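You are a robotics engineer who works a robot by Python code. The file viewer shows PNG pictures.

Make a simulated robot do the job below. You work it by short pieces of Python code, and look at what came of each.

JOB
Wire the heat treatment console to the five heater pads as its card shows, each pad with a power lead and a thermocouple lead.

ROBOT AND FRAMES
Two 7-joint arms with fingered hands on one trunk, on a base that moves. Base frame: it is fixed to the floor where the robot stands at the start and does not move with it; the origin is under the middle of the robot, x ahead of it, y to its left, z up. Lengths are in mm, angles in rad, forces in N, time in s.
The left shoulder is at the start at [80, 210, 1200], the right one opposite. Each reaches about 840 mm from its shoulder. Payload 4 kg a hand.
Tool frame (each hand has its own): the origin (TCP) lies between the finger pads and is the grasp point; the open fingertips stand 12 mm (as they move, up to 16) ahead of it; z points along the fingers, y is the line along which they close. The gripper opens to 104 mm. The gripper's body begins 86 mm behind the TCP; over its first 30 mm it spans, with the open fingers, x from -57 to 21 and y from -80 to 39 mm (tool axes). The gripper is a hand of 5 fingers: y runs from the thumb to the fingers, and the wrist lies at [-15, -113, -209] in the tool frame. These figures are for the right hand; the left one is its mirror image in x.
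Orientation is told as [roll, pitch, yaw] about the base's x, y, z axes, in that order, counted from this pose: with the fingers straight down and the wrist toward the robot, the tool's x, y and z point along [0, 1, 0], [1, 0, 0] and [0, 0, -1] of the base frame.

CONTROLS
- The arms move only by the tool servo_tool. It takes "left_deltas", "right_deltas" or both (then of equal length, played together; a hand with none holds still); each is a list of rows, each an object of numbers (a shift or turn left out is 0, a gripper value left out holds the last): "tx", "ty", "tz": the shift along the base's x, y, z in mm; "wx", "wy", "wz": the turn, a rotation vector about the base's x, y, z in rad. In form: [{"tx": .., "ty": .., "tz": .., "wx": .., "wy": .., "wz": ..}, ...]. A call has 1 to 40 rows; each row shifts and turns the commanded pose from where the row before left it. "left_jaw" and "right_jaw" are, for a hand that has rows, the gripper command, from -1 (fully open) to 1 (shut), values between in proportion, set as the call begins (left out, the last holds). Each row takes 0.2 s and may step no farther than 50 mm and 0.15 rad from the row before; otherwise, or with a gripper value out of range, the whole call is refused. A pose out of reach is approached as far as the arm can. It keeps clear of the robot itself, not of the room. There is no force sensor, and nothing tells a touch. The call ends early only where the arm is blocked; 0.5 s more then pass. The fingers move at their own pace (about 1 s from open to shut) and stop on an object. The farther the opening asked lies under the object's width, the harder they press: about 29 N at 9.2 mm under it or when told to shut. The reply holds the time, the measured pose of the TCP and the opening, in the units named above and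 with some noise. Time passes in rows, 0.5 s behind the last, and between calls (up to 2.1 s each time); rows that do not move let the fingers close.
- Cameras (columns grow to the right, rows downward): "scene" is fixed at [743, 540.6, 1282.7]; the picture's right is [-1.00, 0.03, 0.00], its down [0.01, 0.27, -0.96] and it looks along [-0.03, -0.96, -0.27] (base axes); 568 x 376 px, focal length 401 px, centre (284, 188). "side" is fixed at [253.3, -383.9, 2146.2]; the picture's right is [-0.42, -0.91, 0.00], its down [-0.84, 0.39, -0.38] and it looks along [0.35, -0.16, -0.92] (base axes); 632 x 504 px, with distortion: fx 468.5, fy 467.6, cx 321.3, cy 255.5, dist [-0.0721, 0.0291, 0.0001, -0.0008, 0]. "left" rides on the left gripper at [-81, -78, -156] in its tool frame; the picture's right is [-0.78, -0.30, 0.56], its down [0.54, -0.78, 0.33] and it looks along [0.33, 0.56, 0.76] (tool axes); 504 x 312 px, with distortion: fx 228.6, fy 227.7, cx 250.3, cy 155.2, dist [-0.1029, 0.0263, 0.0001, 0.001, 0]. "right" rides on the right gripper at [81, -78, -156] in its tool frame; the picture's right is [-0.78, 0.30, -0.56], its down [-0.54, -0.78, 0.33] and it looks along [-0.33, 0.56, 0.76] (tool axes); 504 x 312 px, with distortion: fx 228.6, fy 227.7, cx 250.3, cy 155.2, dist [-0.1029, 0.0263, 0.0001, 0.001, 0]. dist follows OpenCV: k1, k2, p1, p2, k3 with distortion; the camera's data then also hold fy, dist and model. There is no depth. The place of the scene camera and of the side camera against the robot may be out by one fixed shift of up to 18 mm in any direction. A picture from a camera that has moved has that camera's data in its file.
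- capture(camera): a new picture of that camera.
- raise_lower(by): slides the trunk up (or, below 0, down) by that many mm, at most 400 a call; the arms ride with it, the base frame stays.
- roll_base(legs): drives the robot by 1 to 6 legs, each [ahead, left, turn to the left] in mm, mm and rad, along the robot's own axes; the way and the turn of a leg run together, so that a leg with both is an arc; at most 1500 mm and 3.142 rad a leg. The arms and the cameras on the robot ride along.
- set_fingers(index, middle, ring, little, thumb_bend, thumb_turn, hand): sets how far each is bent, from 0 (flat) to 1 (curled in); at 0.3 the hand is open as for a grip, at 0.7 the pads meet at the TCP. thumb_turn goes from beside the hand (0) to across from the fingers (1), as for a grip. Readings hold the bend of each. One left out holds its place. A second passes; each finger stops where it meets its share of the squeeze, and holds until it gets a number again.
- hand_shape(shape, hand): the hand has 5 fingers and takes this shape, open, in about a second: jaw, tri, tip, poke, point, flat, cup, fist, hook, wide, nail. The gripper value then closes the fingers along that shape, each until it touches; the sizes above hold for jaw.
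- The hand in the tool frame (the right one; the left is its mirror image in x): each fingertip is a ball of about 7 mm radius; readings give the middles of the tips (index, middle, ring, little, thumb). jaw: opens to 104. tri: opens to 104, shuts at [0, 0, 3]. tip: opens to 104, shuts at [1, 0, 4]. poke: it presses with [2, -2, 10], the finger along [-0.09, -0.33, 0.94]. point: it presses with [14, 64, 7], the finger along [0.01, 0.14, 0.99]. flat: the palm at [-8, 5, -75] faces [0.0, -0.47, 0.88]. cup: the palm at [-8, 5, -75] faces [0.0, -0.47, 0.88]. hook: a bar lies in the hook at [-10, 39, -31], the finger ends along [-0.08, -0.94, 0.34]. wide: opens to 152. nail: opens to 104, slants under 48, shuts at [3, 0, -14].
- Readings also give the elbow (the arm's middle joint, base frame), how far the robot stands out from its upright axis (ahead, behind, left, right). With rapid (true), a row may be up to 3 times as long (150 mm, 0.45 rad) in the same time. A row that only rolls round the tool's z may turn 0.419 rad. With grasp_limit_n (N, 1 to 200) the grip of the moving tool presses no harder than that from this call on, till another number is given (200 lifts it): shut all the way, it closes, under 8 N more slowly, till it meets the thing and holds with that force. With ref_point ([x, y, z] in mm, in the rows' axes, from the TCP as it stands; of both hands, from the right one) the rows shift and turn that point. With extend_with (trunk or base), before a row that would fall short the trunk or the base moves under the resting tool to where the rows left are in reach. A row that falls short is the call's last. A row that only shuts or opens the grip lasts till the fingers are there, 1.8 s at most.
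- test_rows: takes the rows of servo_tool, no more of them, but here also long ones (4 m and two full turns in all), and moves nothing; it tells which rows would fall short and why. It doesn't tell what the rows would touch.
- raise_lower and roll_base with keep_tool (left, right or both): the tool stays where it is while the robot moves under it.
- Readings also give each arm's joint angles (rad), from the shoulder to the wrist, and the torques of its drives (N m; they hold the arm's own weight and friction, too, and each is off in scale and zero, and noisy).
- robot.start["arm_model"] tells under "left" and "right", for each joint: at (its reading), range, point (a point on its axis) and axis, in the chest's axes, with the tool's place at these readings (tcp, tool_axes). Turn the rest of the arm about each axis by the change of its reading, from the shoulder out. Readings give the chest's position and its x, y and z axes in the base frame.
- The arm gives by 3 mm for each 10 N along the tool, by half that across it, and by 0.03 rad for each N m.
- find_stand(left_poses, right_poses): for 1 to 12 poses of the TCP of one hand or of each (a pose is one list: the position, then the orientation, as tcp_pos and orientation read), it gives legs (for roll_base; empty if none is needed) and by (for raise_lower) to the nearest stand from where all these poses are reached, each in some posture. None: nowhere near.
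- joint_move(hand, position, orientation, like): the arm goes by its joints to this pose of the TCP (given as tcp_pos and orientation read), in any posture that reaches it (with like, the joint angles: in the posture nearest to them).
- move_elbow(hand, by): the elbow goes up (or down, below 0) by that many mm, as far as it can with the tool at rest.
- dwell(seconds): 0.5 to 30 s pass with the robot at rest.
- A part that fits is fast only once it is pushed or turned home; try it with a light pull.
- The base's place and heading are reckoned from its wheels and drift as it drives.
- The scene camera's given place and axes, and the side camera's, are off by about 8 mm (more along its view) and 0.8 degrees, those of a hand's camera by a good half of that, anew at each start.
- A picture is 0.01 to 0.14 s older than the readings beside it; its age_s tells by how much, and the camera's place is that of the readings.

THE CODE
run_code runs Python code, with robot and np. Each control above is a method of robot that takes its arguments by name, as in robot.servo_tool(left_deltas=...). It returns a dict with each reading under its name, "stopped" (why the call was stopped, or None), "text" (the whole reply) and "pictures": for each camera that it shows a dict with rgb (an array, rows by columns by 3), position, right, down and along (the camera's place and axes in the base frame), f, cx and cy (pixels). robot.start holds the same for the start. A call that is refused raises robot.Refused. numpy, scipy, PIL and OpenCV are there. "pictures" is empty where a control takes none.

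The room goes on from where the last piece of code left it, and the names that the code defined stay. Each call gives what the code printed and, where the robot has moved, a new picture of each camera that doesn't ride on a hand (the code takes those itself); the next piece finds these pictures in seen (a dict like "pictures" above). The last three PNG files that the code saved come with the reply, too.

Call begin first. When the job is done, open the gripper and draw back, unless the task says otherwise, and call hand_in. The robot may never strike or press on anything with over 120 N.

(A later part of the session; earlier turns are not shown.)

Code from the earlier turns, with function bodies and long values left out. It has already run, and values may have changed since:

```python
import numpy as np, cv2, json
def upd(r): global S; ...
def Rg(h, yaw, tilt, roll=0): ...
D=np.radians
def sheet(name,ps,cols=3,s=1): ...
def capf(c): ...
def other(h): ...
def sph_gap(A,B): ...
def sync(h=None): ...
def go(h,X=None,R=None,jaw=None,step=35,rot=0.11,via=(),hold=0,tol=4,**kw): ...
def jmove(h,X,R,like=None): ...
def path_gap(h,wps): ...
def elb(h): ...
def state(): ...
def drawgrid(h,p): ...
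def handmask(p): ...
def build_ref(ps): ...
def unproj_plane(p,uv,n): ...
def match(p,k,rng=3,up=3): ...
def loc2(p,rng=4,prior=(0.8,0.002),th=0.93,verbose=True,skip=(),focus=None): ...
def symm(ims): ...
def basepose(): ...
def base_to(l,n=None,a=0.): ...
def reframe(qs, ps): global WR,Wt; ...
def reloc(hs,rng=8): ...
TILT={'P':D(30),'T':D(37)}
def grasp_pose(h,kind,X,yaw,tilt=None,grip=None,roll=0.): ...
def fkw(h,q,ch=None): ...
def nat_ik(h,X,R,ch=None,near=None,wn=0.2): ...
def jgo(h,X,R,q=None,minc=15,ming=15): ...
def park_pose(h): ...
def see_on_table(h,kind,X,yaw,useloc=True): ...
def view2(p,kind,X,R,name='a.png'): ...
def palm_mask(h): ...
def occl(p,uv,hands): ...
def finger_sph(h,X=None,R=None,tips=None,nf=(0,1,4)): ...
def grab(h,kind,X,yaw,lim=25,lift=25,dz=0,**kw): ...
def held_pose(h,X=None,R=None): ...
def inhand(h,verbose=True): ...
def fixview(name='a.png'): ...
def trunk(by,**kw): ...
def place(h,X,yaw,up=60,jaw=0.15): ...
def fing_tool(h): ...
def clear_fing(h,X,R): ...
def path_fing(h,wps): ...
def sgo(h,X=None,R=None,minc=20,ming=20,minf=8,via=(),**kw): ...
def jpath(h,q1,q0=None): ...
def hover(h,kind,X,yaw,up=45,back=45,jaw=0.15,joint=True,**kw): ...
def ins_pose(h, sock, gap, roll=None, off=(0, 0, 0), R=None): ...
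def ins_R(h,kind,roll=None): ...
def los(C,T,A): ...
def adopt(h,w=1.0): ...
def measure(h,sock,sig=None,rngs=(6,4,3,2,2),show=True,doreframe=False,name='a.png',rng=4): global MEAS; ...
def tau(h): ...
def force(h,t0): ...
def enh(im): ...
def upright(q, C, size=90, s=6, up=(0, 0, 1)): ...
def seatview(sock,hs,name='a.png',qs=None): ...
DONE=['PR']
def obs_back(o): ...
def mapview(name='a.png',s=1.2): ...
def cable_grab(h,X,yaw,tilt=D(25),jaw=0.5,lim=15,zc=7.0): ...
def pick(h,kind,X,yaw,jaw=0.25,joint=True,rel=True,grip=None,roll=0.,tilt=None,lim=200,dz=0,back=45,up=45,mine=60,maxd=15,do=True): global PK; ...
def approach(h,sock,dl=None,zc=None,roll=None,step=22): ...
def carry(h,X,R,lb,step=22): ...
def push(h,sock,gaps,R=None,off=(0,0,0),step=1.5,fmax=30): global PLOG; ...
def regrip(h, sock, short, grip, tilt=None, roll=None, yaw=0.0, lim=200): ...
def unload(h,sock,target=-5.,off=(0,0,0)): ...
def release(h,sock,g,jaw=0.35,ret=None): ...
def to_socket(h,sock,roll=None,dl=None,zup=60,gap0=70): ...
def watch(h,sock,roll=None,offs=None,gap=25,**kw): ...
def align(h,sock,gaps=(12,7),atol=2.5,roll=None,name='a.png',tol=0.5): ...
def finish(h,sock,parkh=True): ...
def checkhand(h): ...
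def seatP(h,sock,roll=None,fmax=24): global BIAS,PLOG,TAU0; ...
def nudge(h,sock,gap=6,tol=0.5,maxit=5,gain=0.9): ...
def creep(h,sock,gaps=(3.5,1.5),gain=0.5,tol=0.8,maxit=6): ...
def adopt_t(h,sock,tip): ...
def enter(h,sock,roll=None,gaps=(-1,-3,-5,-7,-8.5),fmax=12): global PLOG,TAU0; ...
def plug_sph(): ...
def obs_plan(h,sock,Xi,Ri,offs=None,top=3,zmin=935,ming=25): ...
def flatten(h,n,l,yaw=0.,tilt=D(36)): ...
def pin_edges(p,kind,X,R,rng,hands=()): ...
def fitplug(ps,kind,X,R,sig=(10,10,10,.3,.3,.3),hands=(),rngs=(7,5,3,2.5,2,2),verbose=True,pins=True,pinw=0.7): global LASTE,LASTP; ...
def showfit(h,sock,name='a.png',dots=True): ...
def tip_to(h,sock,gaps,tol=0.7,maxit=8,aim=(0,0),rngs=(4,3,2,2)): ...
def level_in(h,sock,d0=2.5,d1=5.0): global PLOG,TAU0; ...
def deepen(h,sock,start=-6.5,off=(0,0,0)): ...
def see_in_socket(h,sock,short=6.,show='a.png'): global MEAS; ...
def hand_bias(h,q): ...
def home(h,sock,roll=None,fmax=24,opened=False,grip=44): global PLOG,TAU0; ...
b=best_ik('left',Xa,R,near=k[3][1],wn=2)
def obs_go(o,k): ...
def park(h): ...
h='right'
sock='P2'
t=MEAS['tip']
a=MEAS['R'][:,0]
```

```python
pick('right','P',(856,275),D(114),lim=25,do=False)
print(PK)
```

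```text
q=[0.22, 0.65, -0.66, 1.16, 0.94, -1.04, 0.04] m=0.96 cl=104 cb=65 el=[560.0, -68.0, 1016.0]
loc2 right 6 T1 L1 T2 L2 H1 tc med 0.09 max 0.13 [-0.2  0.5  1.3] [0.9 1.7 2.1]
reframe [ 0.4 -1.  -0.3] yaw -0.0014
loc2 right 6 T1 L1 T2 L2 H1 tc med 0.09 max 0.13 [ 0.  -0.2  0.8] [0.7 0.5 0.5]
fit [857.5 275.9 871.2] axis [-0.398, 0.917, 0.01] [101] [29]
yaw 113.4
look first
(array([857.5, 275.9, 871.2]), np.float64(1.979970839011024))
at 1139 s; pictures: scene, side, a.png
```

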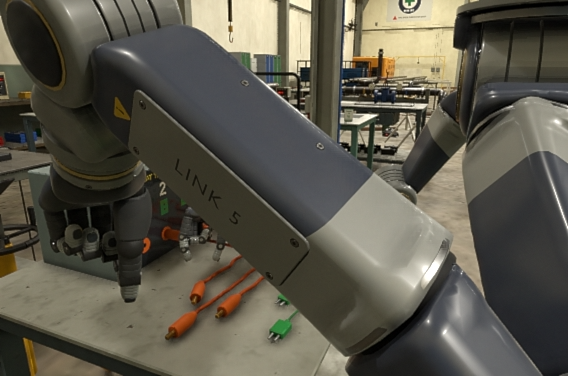

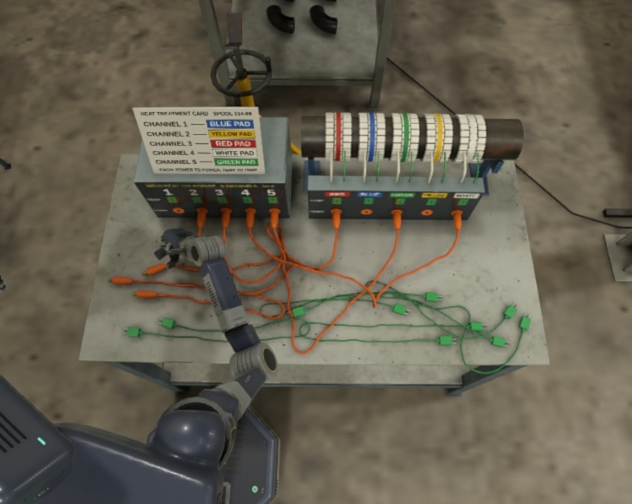

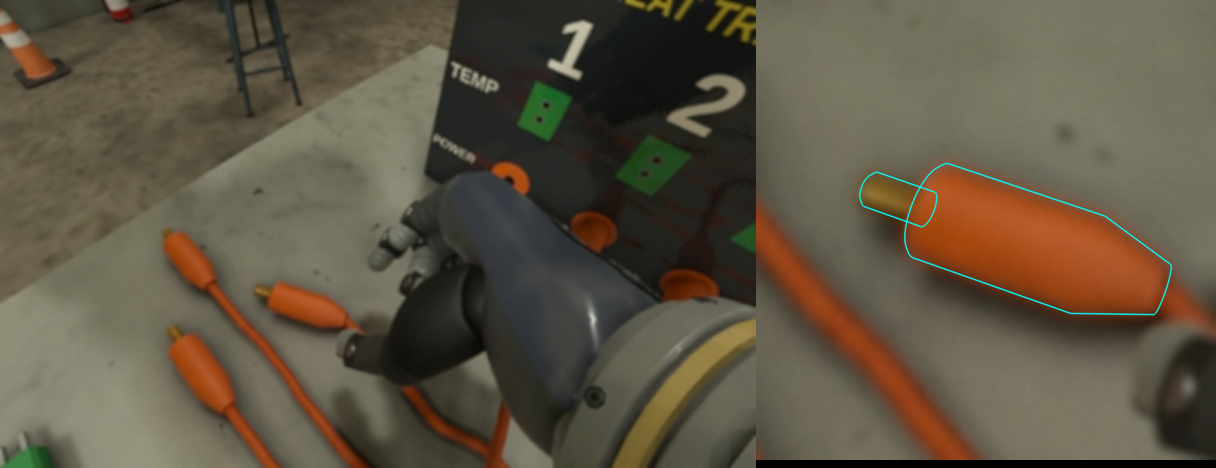

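```python
h='right';sock='PY'
grab(h,'P',*PK,lim=25); checkhand(h)
R=Rg(h,D(100),TILT['P'])
sgo(h,(800,330,1020),R,step=20,hold=1);sgo(h,(720,370,1200),R,step=20,hold=2)
im,_,_=inhand(h);sheet('p.png',[im],1);fixview('a.png')
```

```text
down err [ 0.1  0.  -0. ]
width 15.5 [[0.7, 16.4, 4.0], [-9.0, -2.5, -58.4], [1.7, -14.6, 1.9]]
width 15.5 [[0.7, 16.4, 4.0], [-9.0, -2.5, -58.4], [1.7, -14.6, 1.9]]
in hand: shift [-0.6 -0.6  6.6] turn deg [-5.1 -2.9 -3.4] edges 58 w 15.5
in hand: shift [ 0.6 -0.3  2.2] turn deg [10.5 -4.8  3.1] edges 57 w 15.6
at 1151 s; pictures: scene, side, p.png, a.png
```

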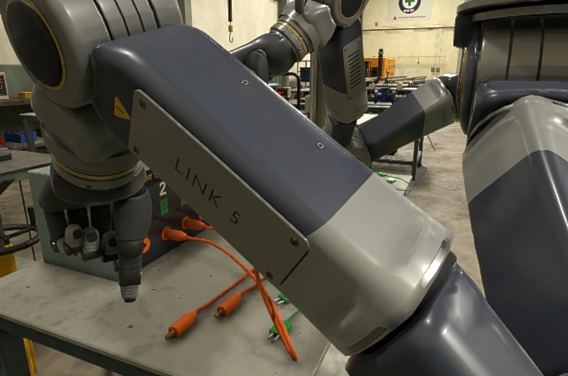

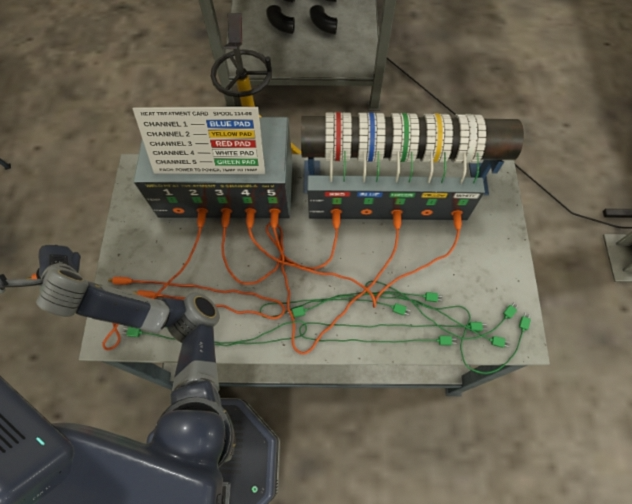

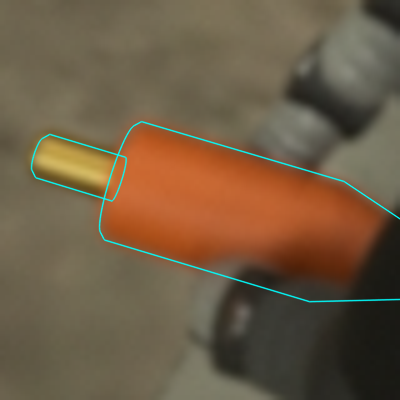

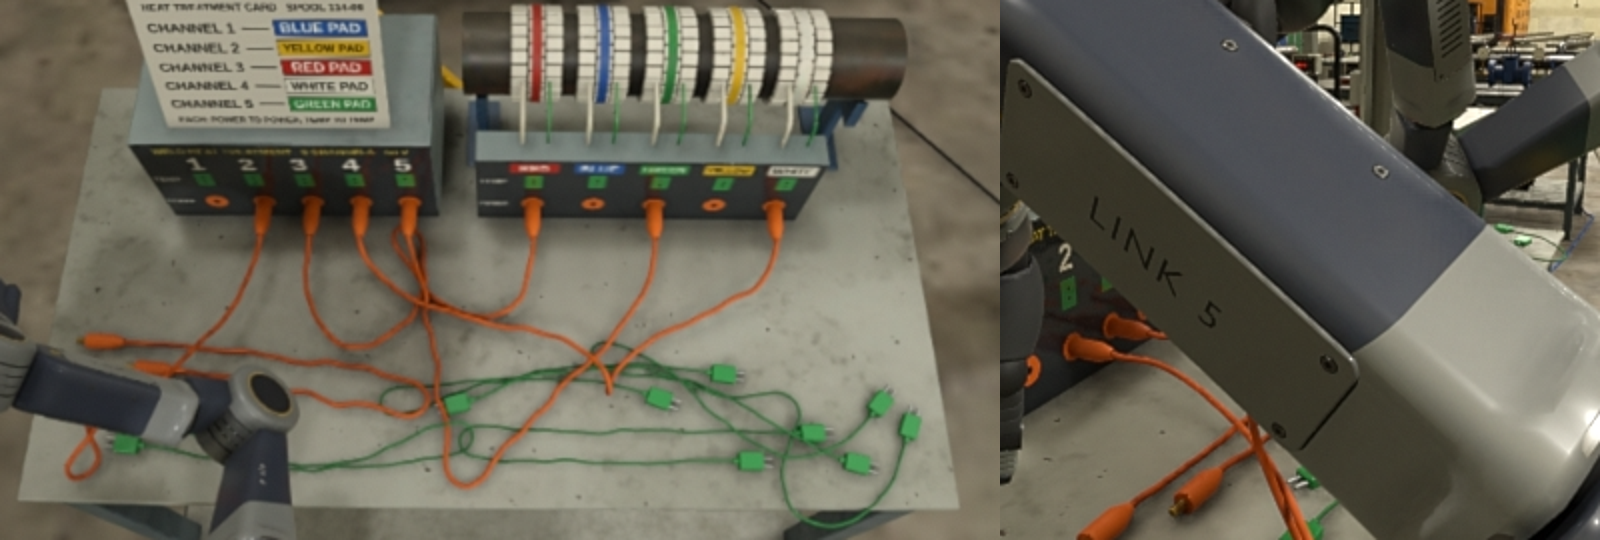

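```python
R=Rg(h,D(80),TILT['P'])
sgo(h,(720,250,1430),R,step=20,hold=2)
a=capf('side')['rgb'];b=capf('scene')['rgb']
carry(h,np.array([740,-200,1400.]),Rg(h,D(50),TILT['P']),-100)
im,_,_=inhand(h);sheet('p.png',[a,b],2);fixview('a.png')
```

```text
Traceback (most recent call last):
  File "code115", line 2, in <module>
    sgo(h,(720,250,1430),R,step=20,hold=2)
    ~~~^^^^^^^^^^^^^^^^^^^^^^^^^^^^^^^^^^^
  File "code44", line 25, in sgo
    if 'every row is in reach' not in t['text']: raise Exception(t['text'][:600])
                                                 ^^^^^^^^^^^^^^^^^^^^^^^^^^^^^^^^
Exception: right hand would fall short: row 3 (row 3: the arm would meet the robot's body; short by 15.0 mm and 0.017 rad; the last pose is in reach with the trunk moved by 50.0 mm; with extend_with the robot looks for a place from which the rows are in reach)
right fingertips at the last pose, as now bent (base frame): [[773.0, -99.0, 1425.0], [734.0, -121.0, 1472.0], [722.0, -134.0, 1469.0], [713.0, -144.0, 1468.0], [749.0, -81.0, 1426.0]]
at 1151 s; pictures: scene, side
```

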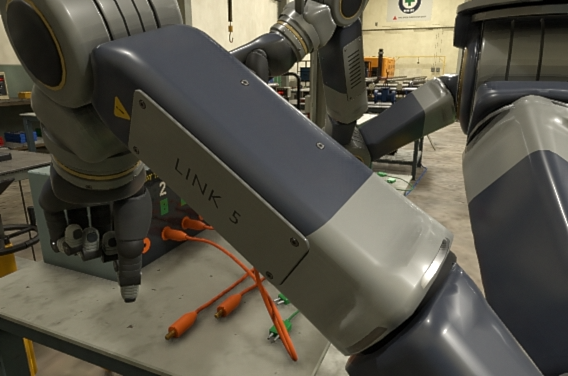

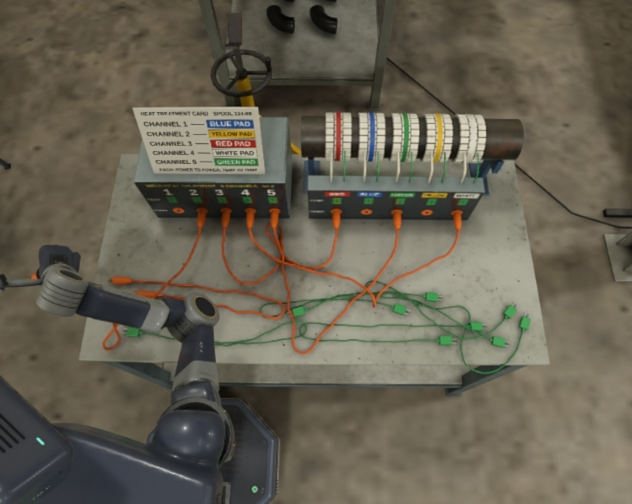

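```python
trunk(150)
sgo(h,(760,150,1380),Rg(h,D(75),TILT['P']),step=20,hold=2)
a=capf('side')['rgb'];b=capf('scene')['rgb']
carry(h,np.array([760,-250,1340.]),Rg(h,D(45),TILT['P']),-100)
sheet('p.png',[a,b],2);fixview('a.png');state()
```

```text
base [321.052, 46.537, -0.009] dt 3.2
base [324.983, -97.968, -0.007] dt 3.1
left [ 722.9  270.1 1230.1] [1.54, 1.09, -1.01, 1.83, 1.5, -1.62, -0.47] el [ 395.   371.  1260.3] w 11.7
right [ 759.7 -248.4 1340.4] [0.83, 1.6, -1.08, 2.26, 1.04, -1.86, 2.18] el [ 587.1 -544.6 1411.1] w 15.4
chest [ 322.   -98.2 1410.5]
at 1168 s; pictures: scene, side, p.png, a.png
```

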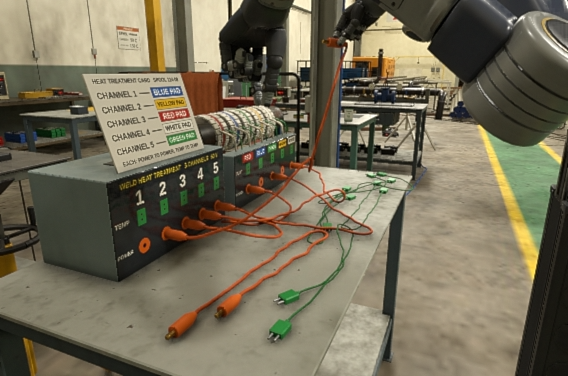

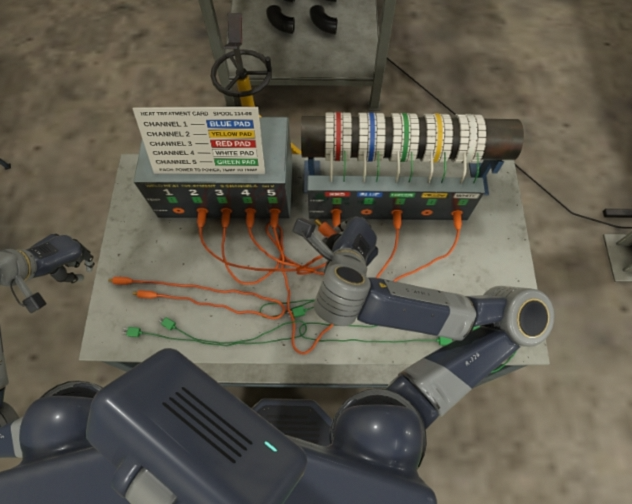

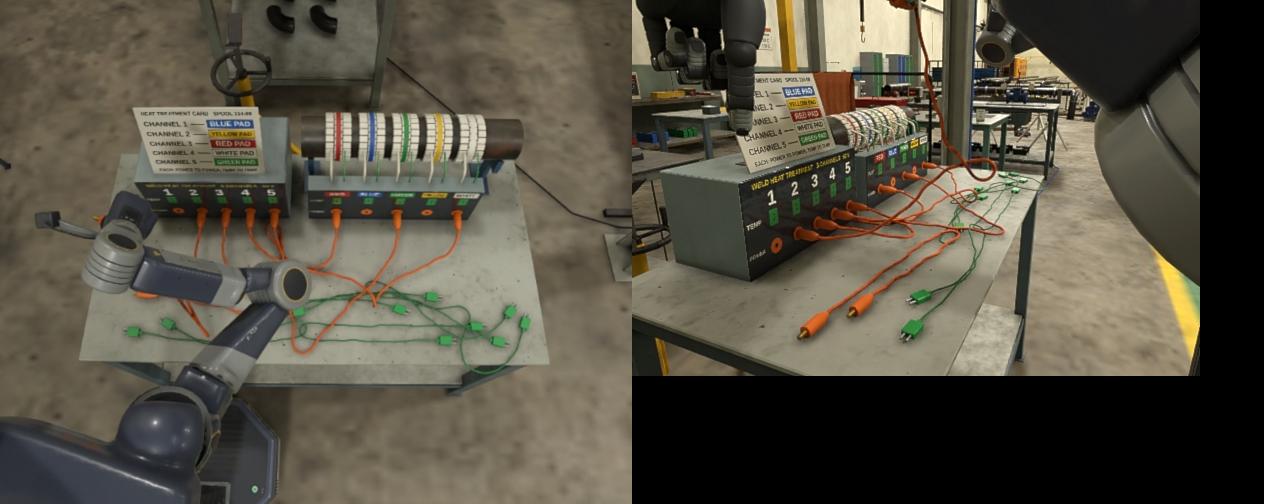

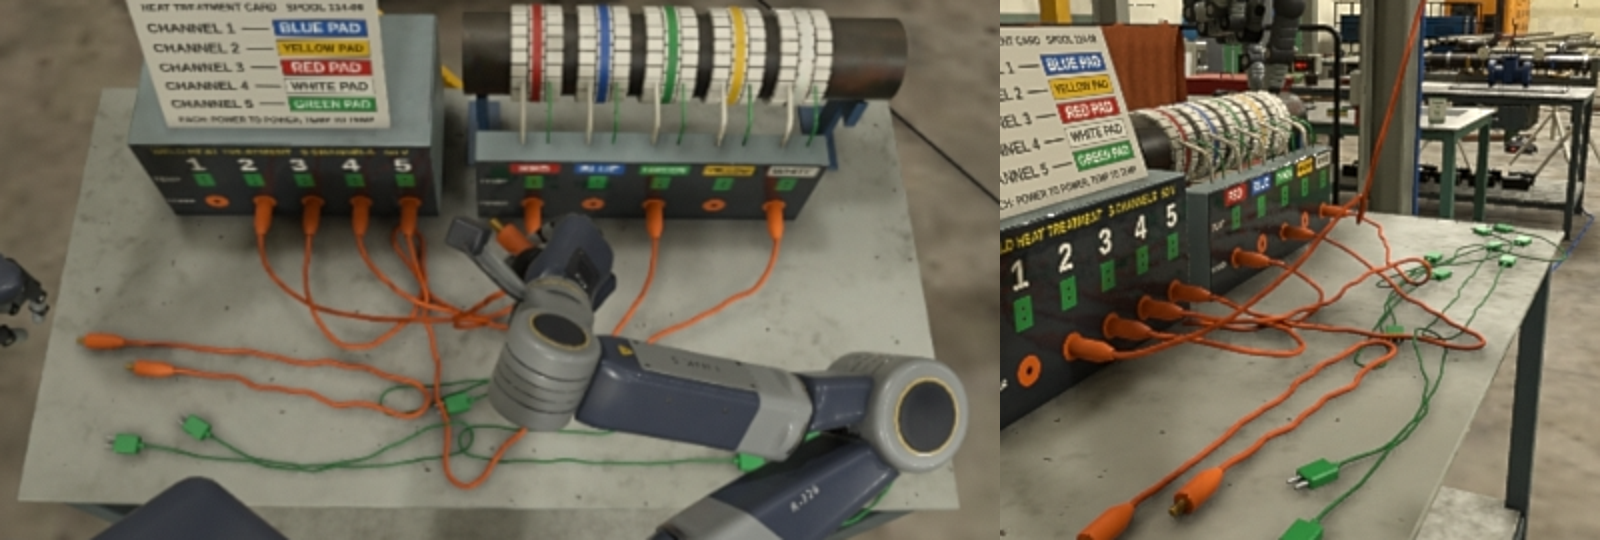

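```python
sgo(h,(800,-330,1300),Rg(h,D(30),TILT['P']),step=20)
trunk(-150)
carry(h,np.array([870,-470,1060.]),Rg(h,D(15),TILT['P']),-312)
im,_,_=inhand(h);sheet('p.png',[im],1);fixview('a.png');state()
```

```text
base [314.159, -207.06, -0.014] dt 2.5
base [319.25, -308.866, -0.013] dt 2.5
in hand: shift [ 0.4 -0.9  2.7] turn deg [ 3.2 -2.6 -2.3] edges 54 w 16.2
left [ 721.9   58.  1080.7] [1.54, 1.1, -1.0, 1.83, 1.51, -1.63, -0.46] el [ 399.5  163.  1108.6] w 11.7
right [ 870.5 -470.4 1059.5] [0.51, 1.52, -1.62, 1.79, 0.71, -1.82, 2.69] el [ 643.9 -686.  1238.3] w 16.2
chest [ 321.9 -308.1 1254.8]
at 1181 s; pictures: scene, side, p.png, a.png
```

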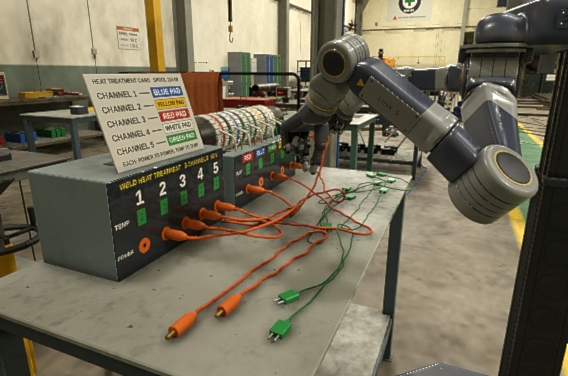

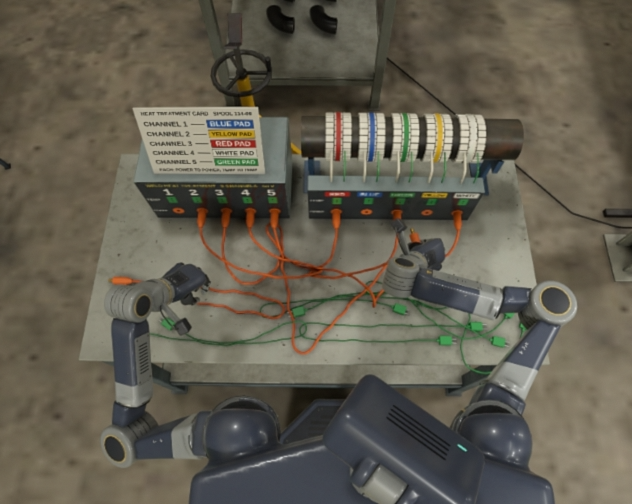

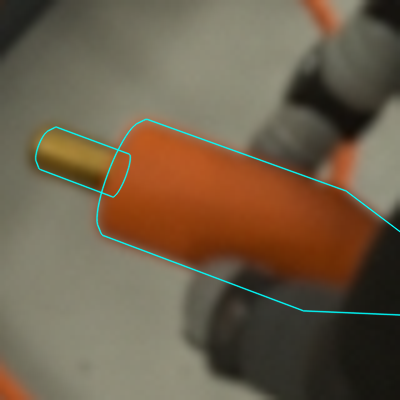

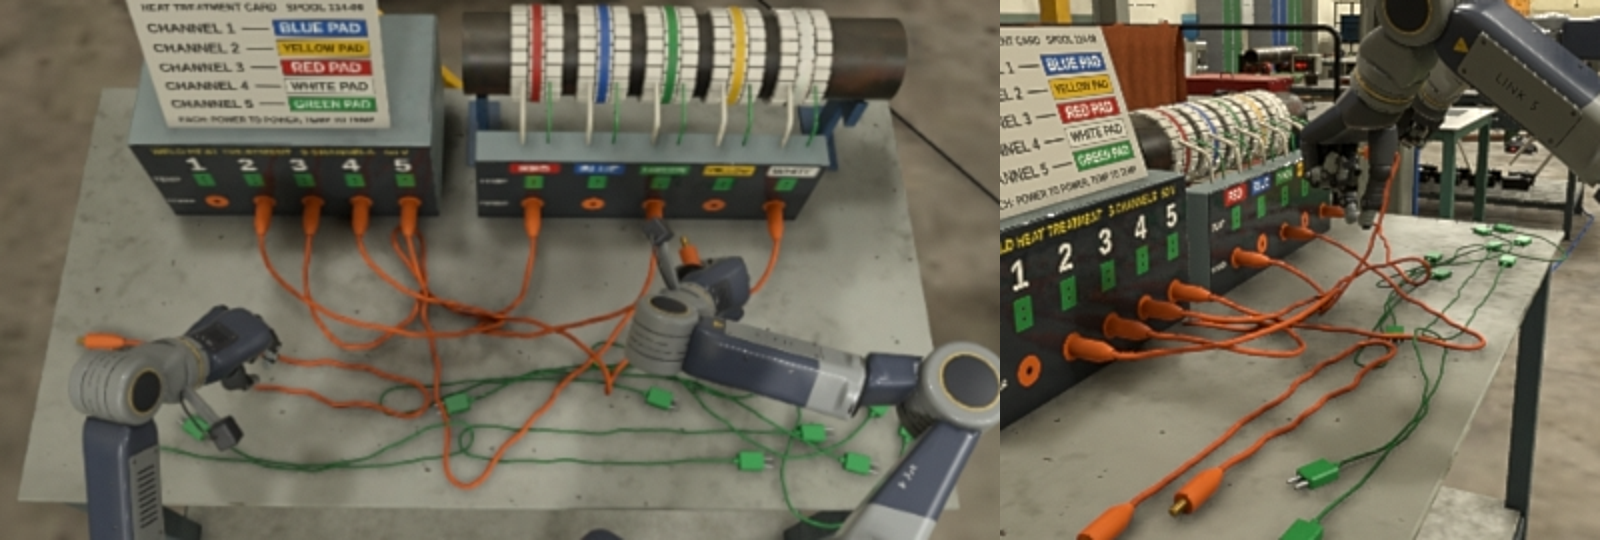

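```python
upd(robot.move_elbow(hand='right',by=-210));state()
to_socket(h,sock);state();fixview('p.png')
Xi,Ri=ins_pose(h,sock,-15);c=obs_plan(h,sock,Xi,Ri,top=8)
```

```text
left [ 722.1   58.4 1080.6] [1.54, 1.1, -1.0, 1.83, 1.51, -1.62, -0.46] el [ 399.5  163.  1108.6] w 11.7
right [ 870.4 -470.1 1059.3] [0.46, 1.12, -1.29, 1.79, 0.27, -2.01, 2.32] el [ 625.3 -662.8 1119.3] w 16.3
chest [ 321.9 -307.9 1255.2]
left [ 722.1   58.2 1080.7] [1.54, 1.1, -1.0, 1.83, 1.51, -1.63, -0.46] el [ 396.7  160.9 1109.9] w 11.7
right [ 943.5 -543.3  922.1] [0.56, 0.92, -1.25, 1.35, 0.23, -1.55, 2.43] el [ 582.4 -663.  1068.1] w 16.3
chest [ 322.1 -308.1 1254.9]
0.61 [ 873.1 -410.3 1004.2] q=[0.52, 0.87, -1.46, 1.27, 2.11, -0.58, 2.0] m=0.75 cl=122 cb=136 el=[591.0, 32.0, 1058.0] c 83 g 35 [-120.  330.   90.] (340, 100)
0.6 [ 867.2 -430.   960. ] q=[0.21, 0.71, -0.9, 1.26, 1.15, -1.06, 2.41] m=0.59 cl=102 cb=81 el=[582.0, -46.0, 1019.0] c 64 g 40 [-110.  290.  130.] (380, 150)
0.52 [ 870.2 -437.5  937.2] q=[0.21, 0.65, -0.92, 1.18, 1.28, -0.91, 2.21] m=0.79 cl=95 cb=73 el=[568.0, -47.0, 1009.0] c 33 g 51 [-110.  290.   90.] (380, 150)
0.57 [ 860.3 -405.4  969. ] q=[0.45, 0.61, -1.11, 1.22, 1.72, -0.79, 1.69] m=1.14 cl=90 cb=87 el=[543.0, -11.0, 1003.0] c 46 g 56 [-120.  330.   90.] (340, 100)
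0.52 [ 857.8 -445.7  954.2] q=[0.3, 0.54, -1.03, 1.23, 1.49, -0.63, 1.76] m=1.19 cl=82 cb=65 el=[536.0, -39.0, 991.0] c 32 g 32 [-140.  290.   90.] (340, 100)
0.57 [ 867.6 -430.6  961. ] q=[0.29, 0.65, -0.97, 1.2, 1.4, -0.83, 1.75] m=1.17 cl=96 cb=80 el=[564.0, -34.0, 1009.0] c 47 g 39 [-110.  290.  130.] (340, 100)
0.61 [ 860.1 -403.   996.7] q=[0.46, 0.66, -1.09, 1.34, 1.51, -0.87, 2.02] m=0.98 cl=102 cb=96 el=[554.0, -4.0, 1012.0] c 80 g 43 [-120.  330.  130.] (340, 100)
0.61 [ 856.  -391.3  963.8] q=[0.41, 0.69, -1.05, 1.36, 1.25, -1.05, 2.32] m=0.68 cl=104 cb=97 el=[565.0, -9.0, 1017.0] c 65 g 71 [-120.  330.  130.] (380, 150)
at 1186 s; pictures: scene, side, p.png
```

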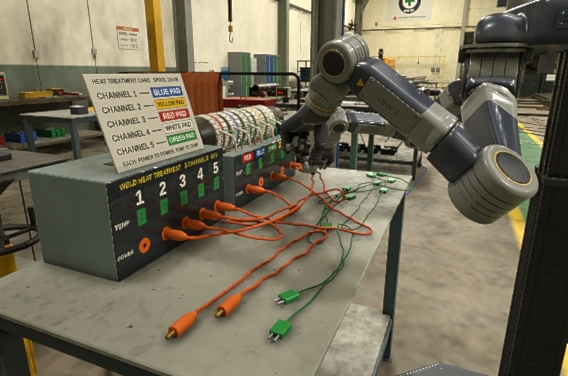

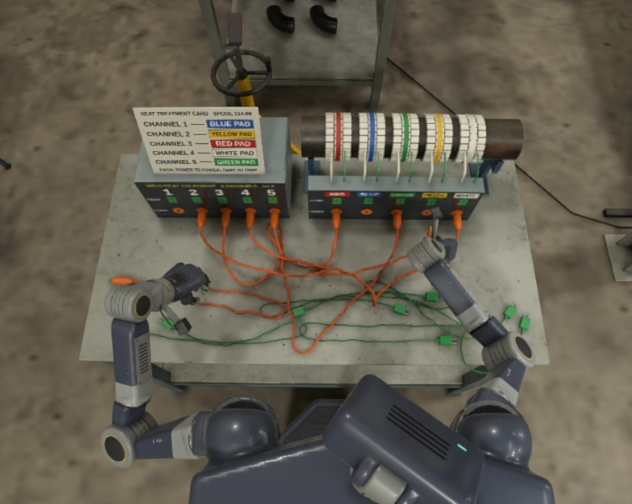

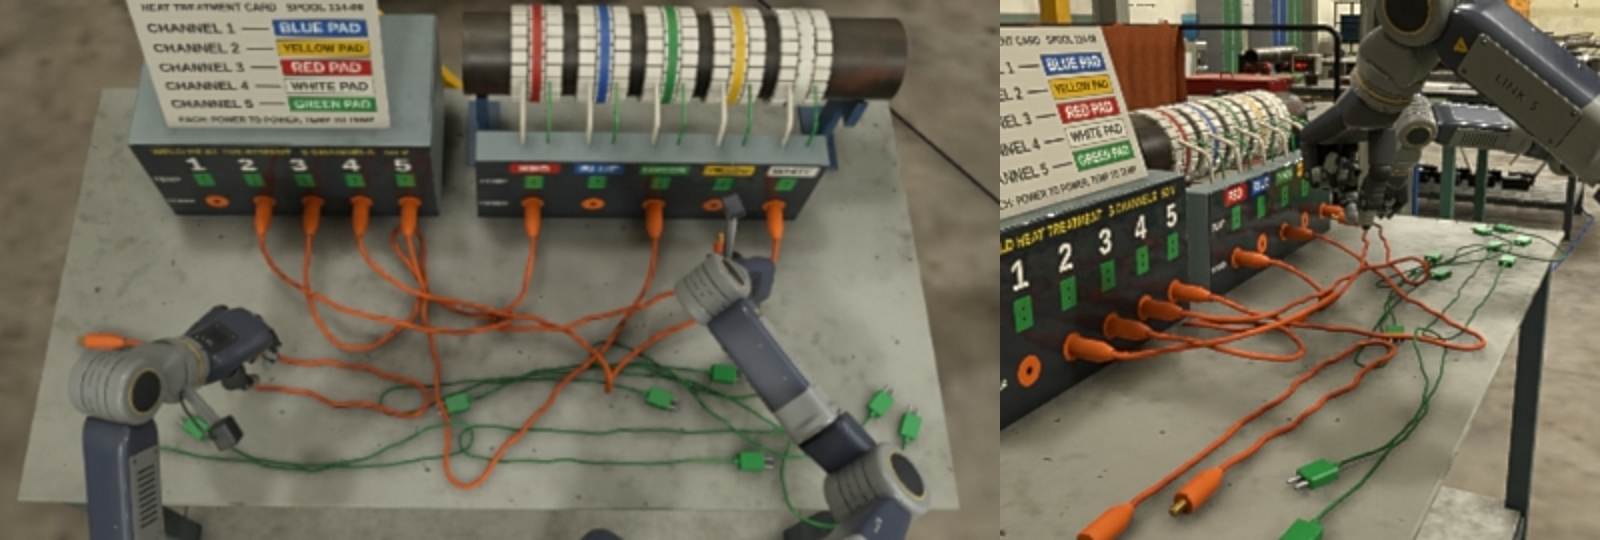

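```python
upd(robot.move_elbow(hand='right',by=-50));watch(h,sock,gap=28);state()
```

```text
0.61 [ 873.1 -410.3 1004.2] q=[0.52, 0.87, -1.46, 1.27, 2.11, -0.58, 2.0] m=0.75 cl=122 cb=136 el=[591.0, 32.0, 1059.0] c 83 g 35 [-120.  330.   90.] (340, 100)
loc [(4, [1.7, -1.0, -1.3]), (2, [-0.4, -0.2, 1.0])] reframe [-1.7  0.9  0.4] yaw -0.0013
TIP [-26.3  -3.3   1.5] yaw -0.9 pitch 3.4  hand-cmd [-0.9 -1.1 -0.6] edges [59, 41] w 15.9
left [ 873.4 -411.7 1004.2] [0.55, 0.85, -1.46, 1.3, 2.08, -0.59, 2.01] el [ 585.3   28.  1053. ] w 11.7
right [ 972.2 -545.9  911.5] [0.34, 0.77, -0.8, 1.21, -0.04, -1.49, 2.2] el [ 581.7 -606.2 1027.1] w 15.9
chest [ 324.3 -311.1 1253.6]
at 1193 s; pictures: scene, side, a.png
```

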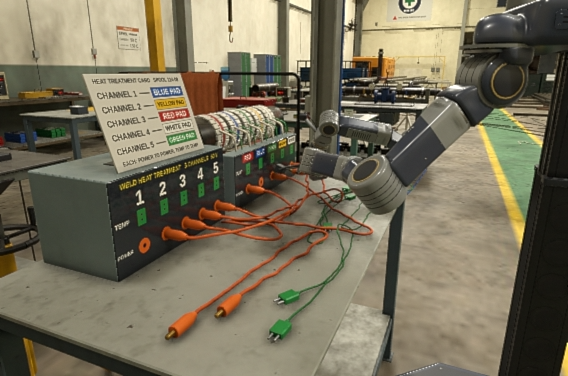

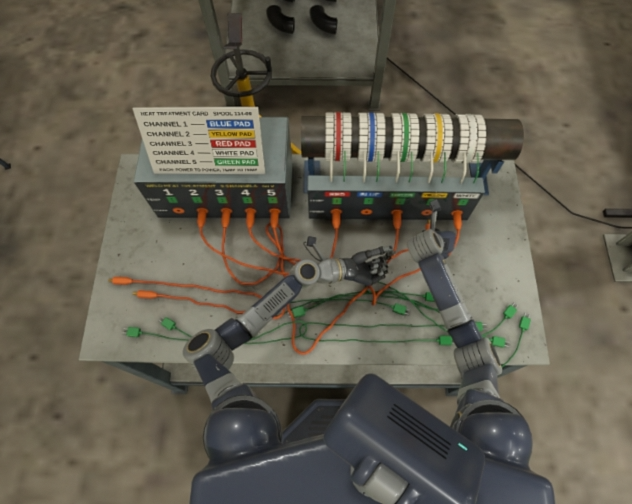

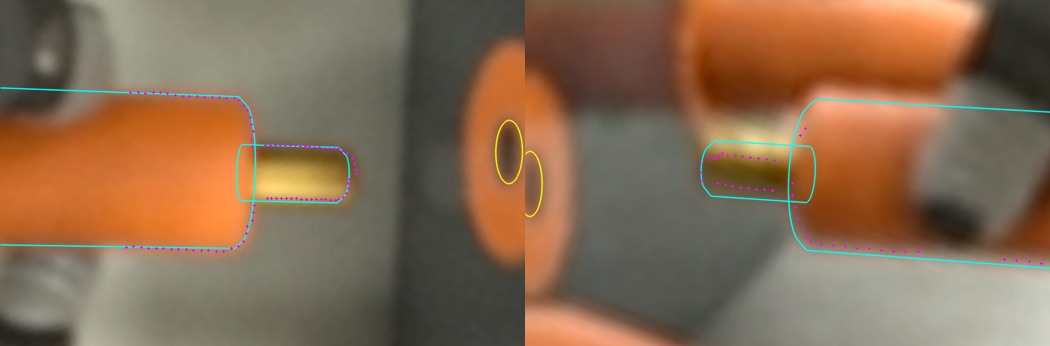

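```python
tip_to(h,sock,(17,10),tol=2,maxit=2,aim=(0,-1.0),rngs=(6,4,3,2,2));showfit(h,sock);sheet('p.png',MEAS['qs'],2,1.5);print([q['M'] if isinstance(q['M'],list) and isinstance(q['M'][0],str) else len(q['M']) for q in MEAS['qs']])
```

```text
loc [(3, [0.5, 0.9, 0.6]), (2, [-0.7, -0.0, 1.3])] TIP [-18.    0.2   1. ] yaw -0.6 pitch 4.4  hand-cmd [-1.2 -0.8 -0.1] edges [63, 45] w 15.9
loc [(4, [-0.8, 1.4, 0.7]), (3, [-0.8, 0.0, 1.3])] TIP [-11.1  -0.8  -0.5] yaw -1.0 pitch 4.2  hand-cmd [-1.4 -1.4 -0.5] edges [66, 45] w 15.9
[4, 3]
at 1196 s; pictures: scene, side, a.png, p.png
```

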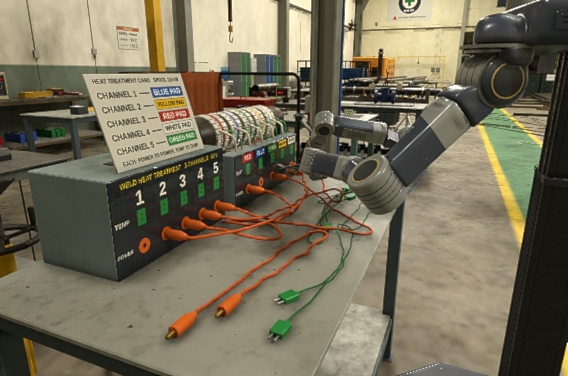

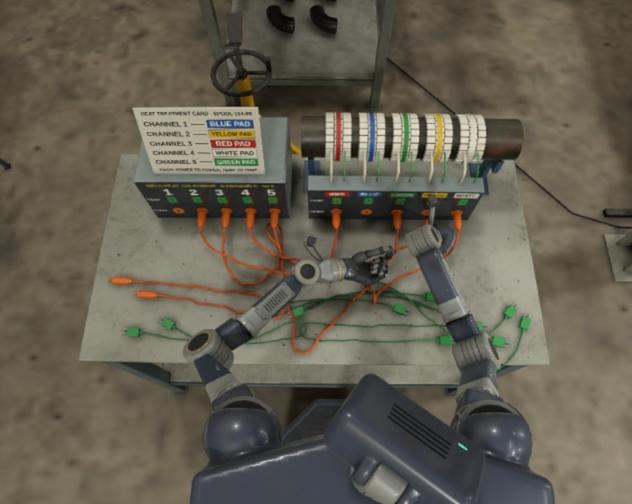

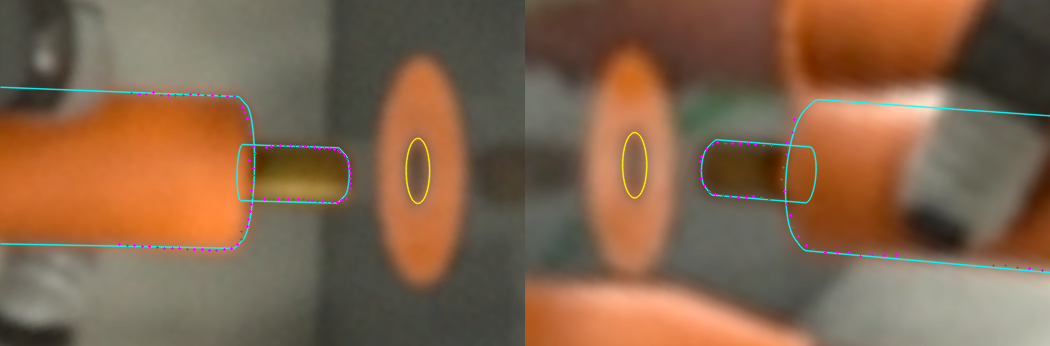

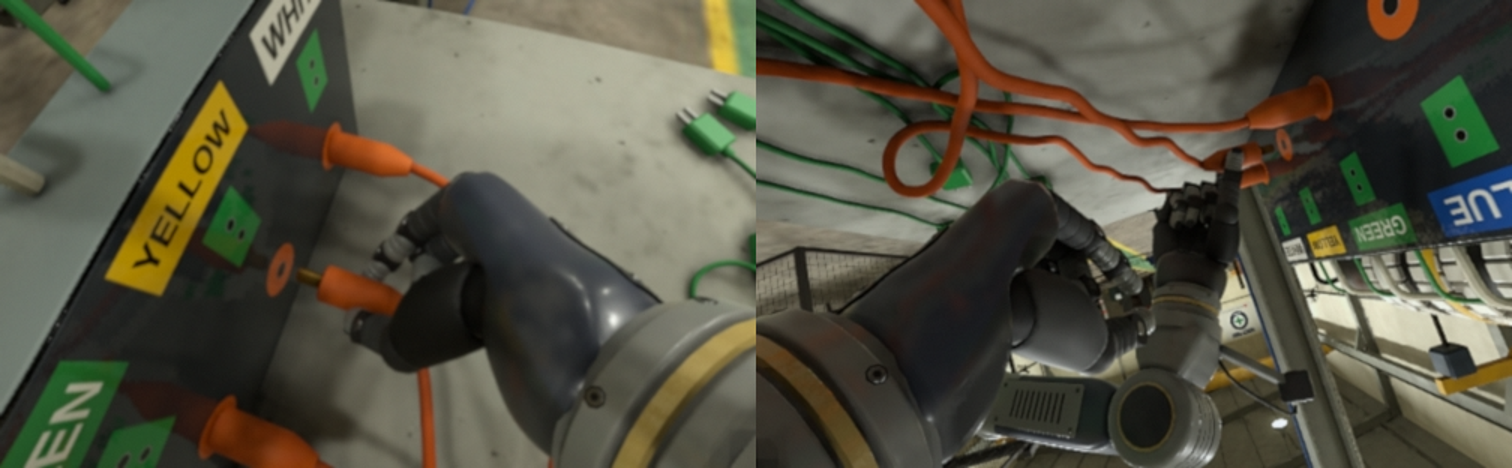

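```python
tip_to(h,sock,(6,3),tol=0.8,maxit=4);showfit(h,sock,'p.png')
t=MEAS['tip'];a=MEAS['R'][:,0]
if np.linalg.norm(t[1:])<1.3 and np.linalg.norm(a[1:])<0.1:
    ok=enter(h,sock);measure(h,sock)
    if ok and MEAS['tip'][0]>3: print(deepen(h,sock,start=-10))
```

```text
loc [(3, [-0.7, 0.7, 0.5]), (3, [-0.7, 0.1, 1.2])] TIP [-6.5  0.2 -1.1] yaw -1.2 pitch 4.1  hand-cmd [-1.2 -0.8 -1.5] edges [66, 45] w 15.9
loc [(2, [-0.7, 0.2, -0.3]), (3, [-0.7, 0.1, 1.3])] TIP [-2.8 -0.2 -0.5] yaw -1.5 pitch 3.9  hand-cmd [-0.6 -0.8 -1.6] edges [66, 48] w 15.9
depth:dev/F 1:-0.0/2(-1,-1) 3:-1.8/0(-1,1) 5:-0.6/2(-0,1) 7:-1.5/4(1,1) 8:-2.5/6(1,0) w 15.5 [[0.7, 15.3, 2.6], [-0.7, -15.3, 3.4]]
loc [(2, [0.1, 1.0, -0.3]), (3, [-0.7, 0.0, 1.4])] TIP [ 4.7 -1.1 -0.2] yaw -1.1 pitch 2.5  hand-cmd [-2.8 -2.  -1.9] edges [60, 42] w 15.5
depth:dev/F 10:-1.3/5(1,0) 12:-2.4/6(0,0) 13:-2.7/7(0,0) 14:-4.3/9(0,1) 16:-5.2/11(0,1) LIMIT w 15.9 [[0.7, 15.3, 2.6], [-0.8, -14.7, 1.3]]
depth:dev/F 12:-1.9/9(0,0) w 15.9 [[0.7, 15.3, 2.6], [0.0, -14.6, 0.5]]
True
at 1207 s; pictures: scene, side, p.png, a.png
```

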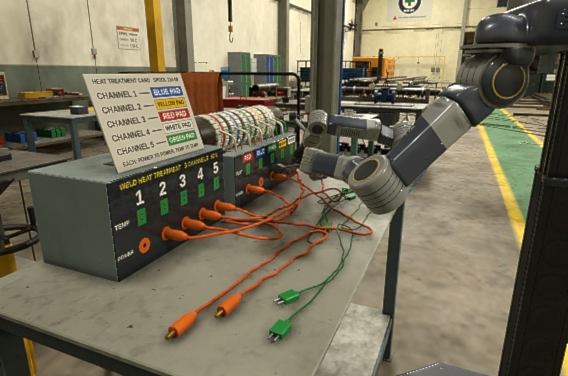

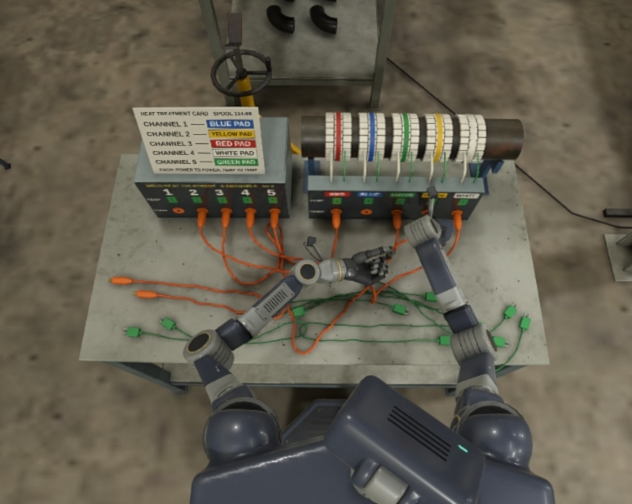

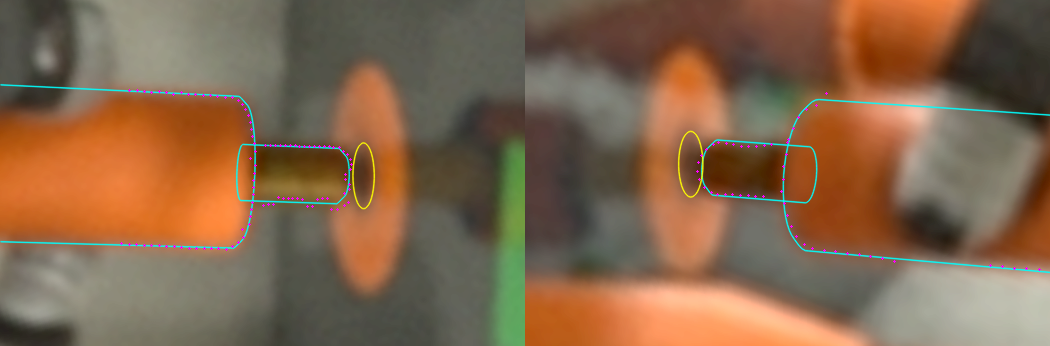

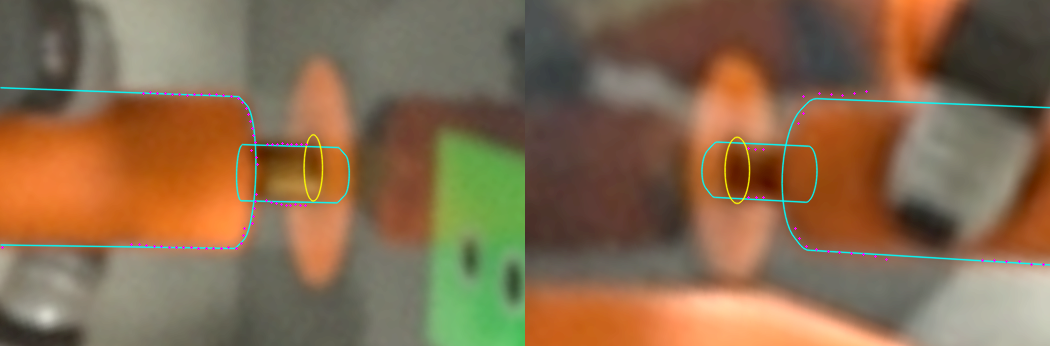

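```python
print(home(h,sock))
```

```text
in socket: face [-5.4  0.   0.1] tail [-51.4   1.2  -1.7] edges [98, 51]
regrip 14.6 [[1.5, 12.5, 4.3], [-0.5, -14.0, 2.3]] bias [-1.  -0.9 -0.6]
home 12:-1.8/4(1,2) 14:-4.0/7(1,1) 16:-4.7/9(1,2) 18:-5.4/12(1,1) 20:-7.0/13(3,2) 22:-7.1/13(3,2) 24:-7.0/13(3,2) 26:-9.5/16(3,1) 28:-10.1/19(4,1) 30:-11.7/22(4,1) 32:-13.1/25(4,3) no drop seen [[0.5, 14.2, 3.7], [-3.7, -12.9, 1.4]]
True
at 1225 s; pictures: scene, side, b.png
```

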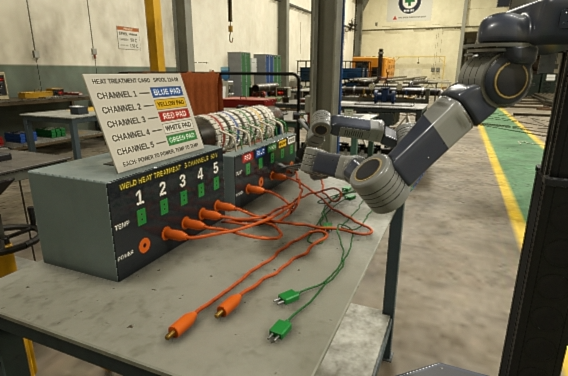

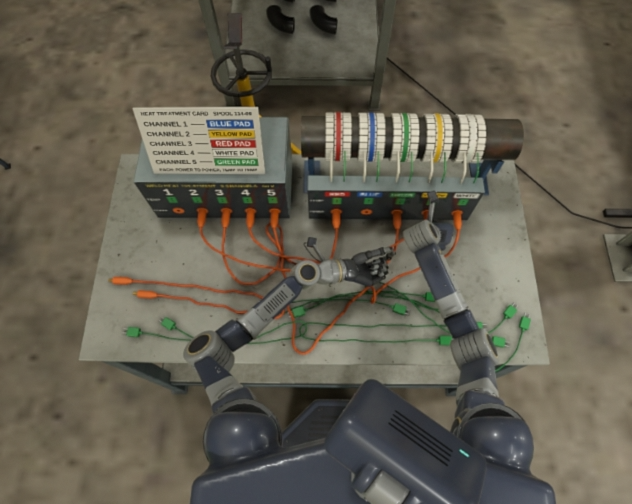

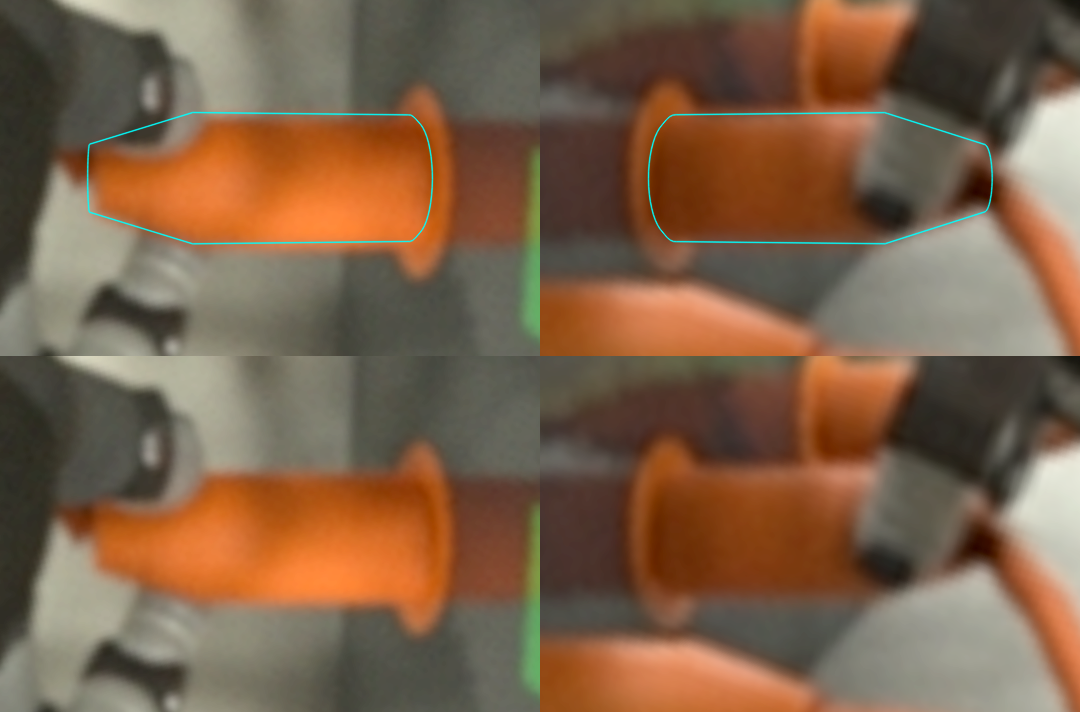

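```python
finish(h,sock);print(DONE);base_to(270);mapview('a.png')
```

```text
pulled with 4.2 N at 13.0 dev [ 1.5 -0.4 -0.7]
['PR', 'PG', 'P5', 'PW', 'P4', 'P3', 'P2', 'PY']
base [321.171, 265.48, -0.015] dt 4.3
at 1247 s; pictures: scene, side, b.png, a.png
```

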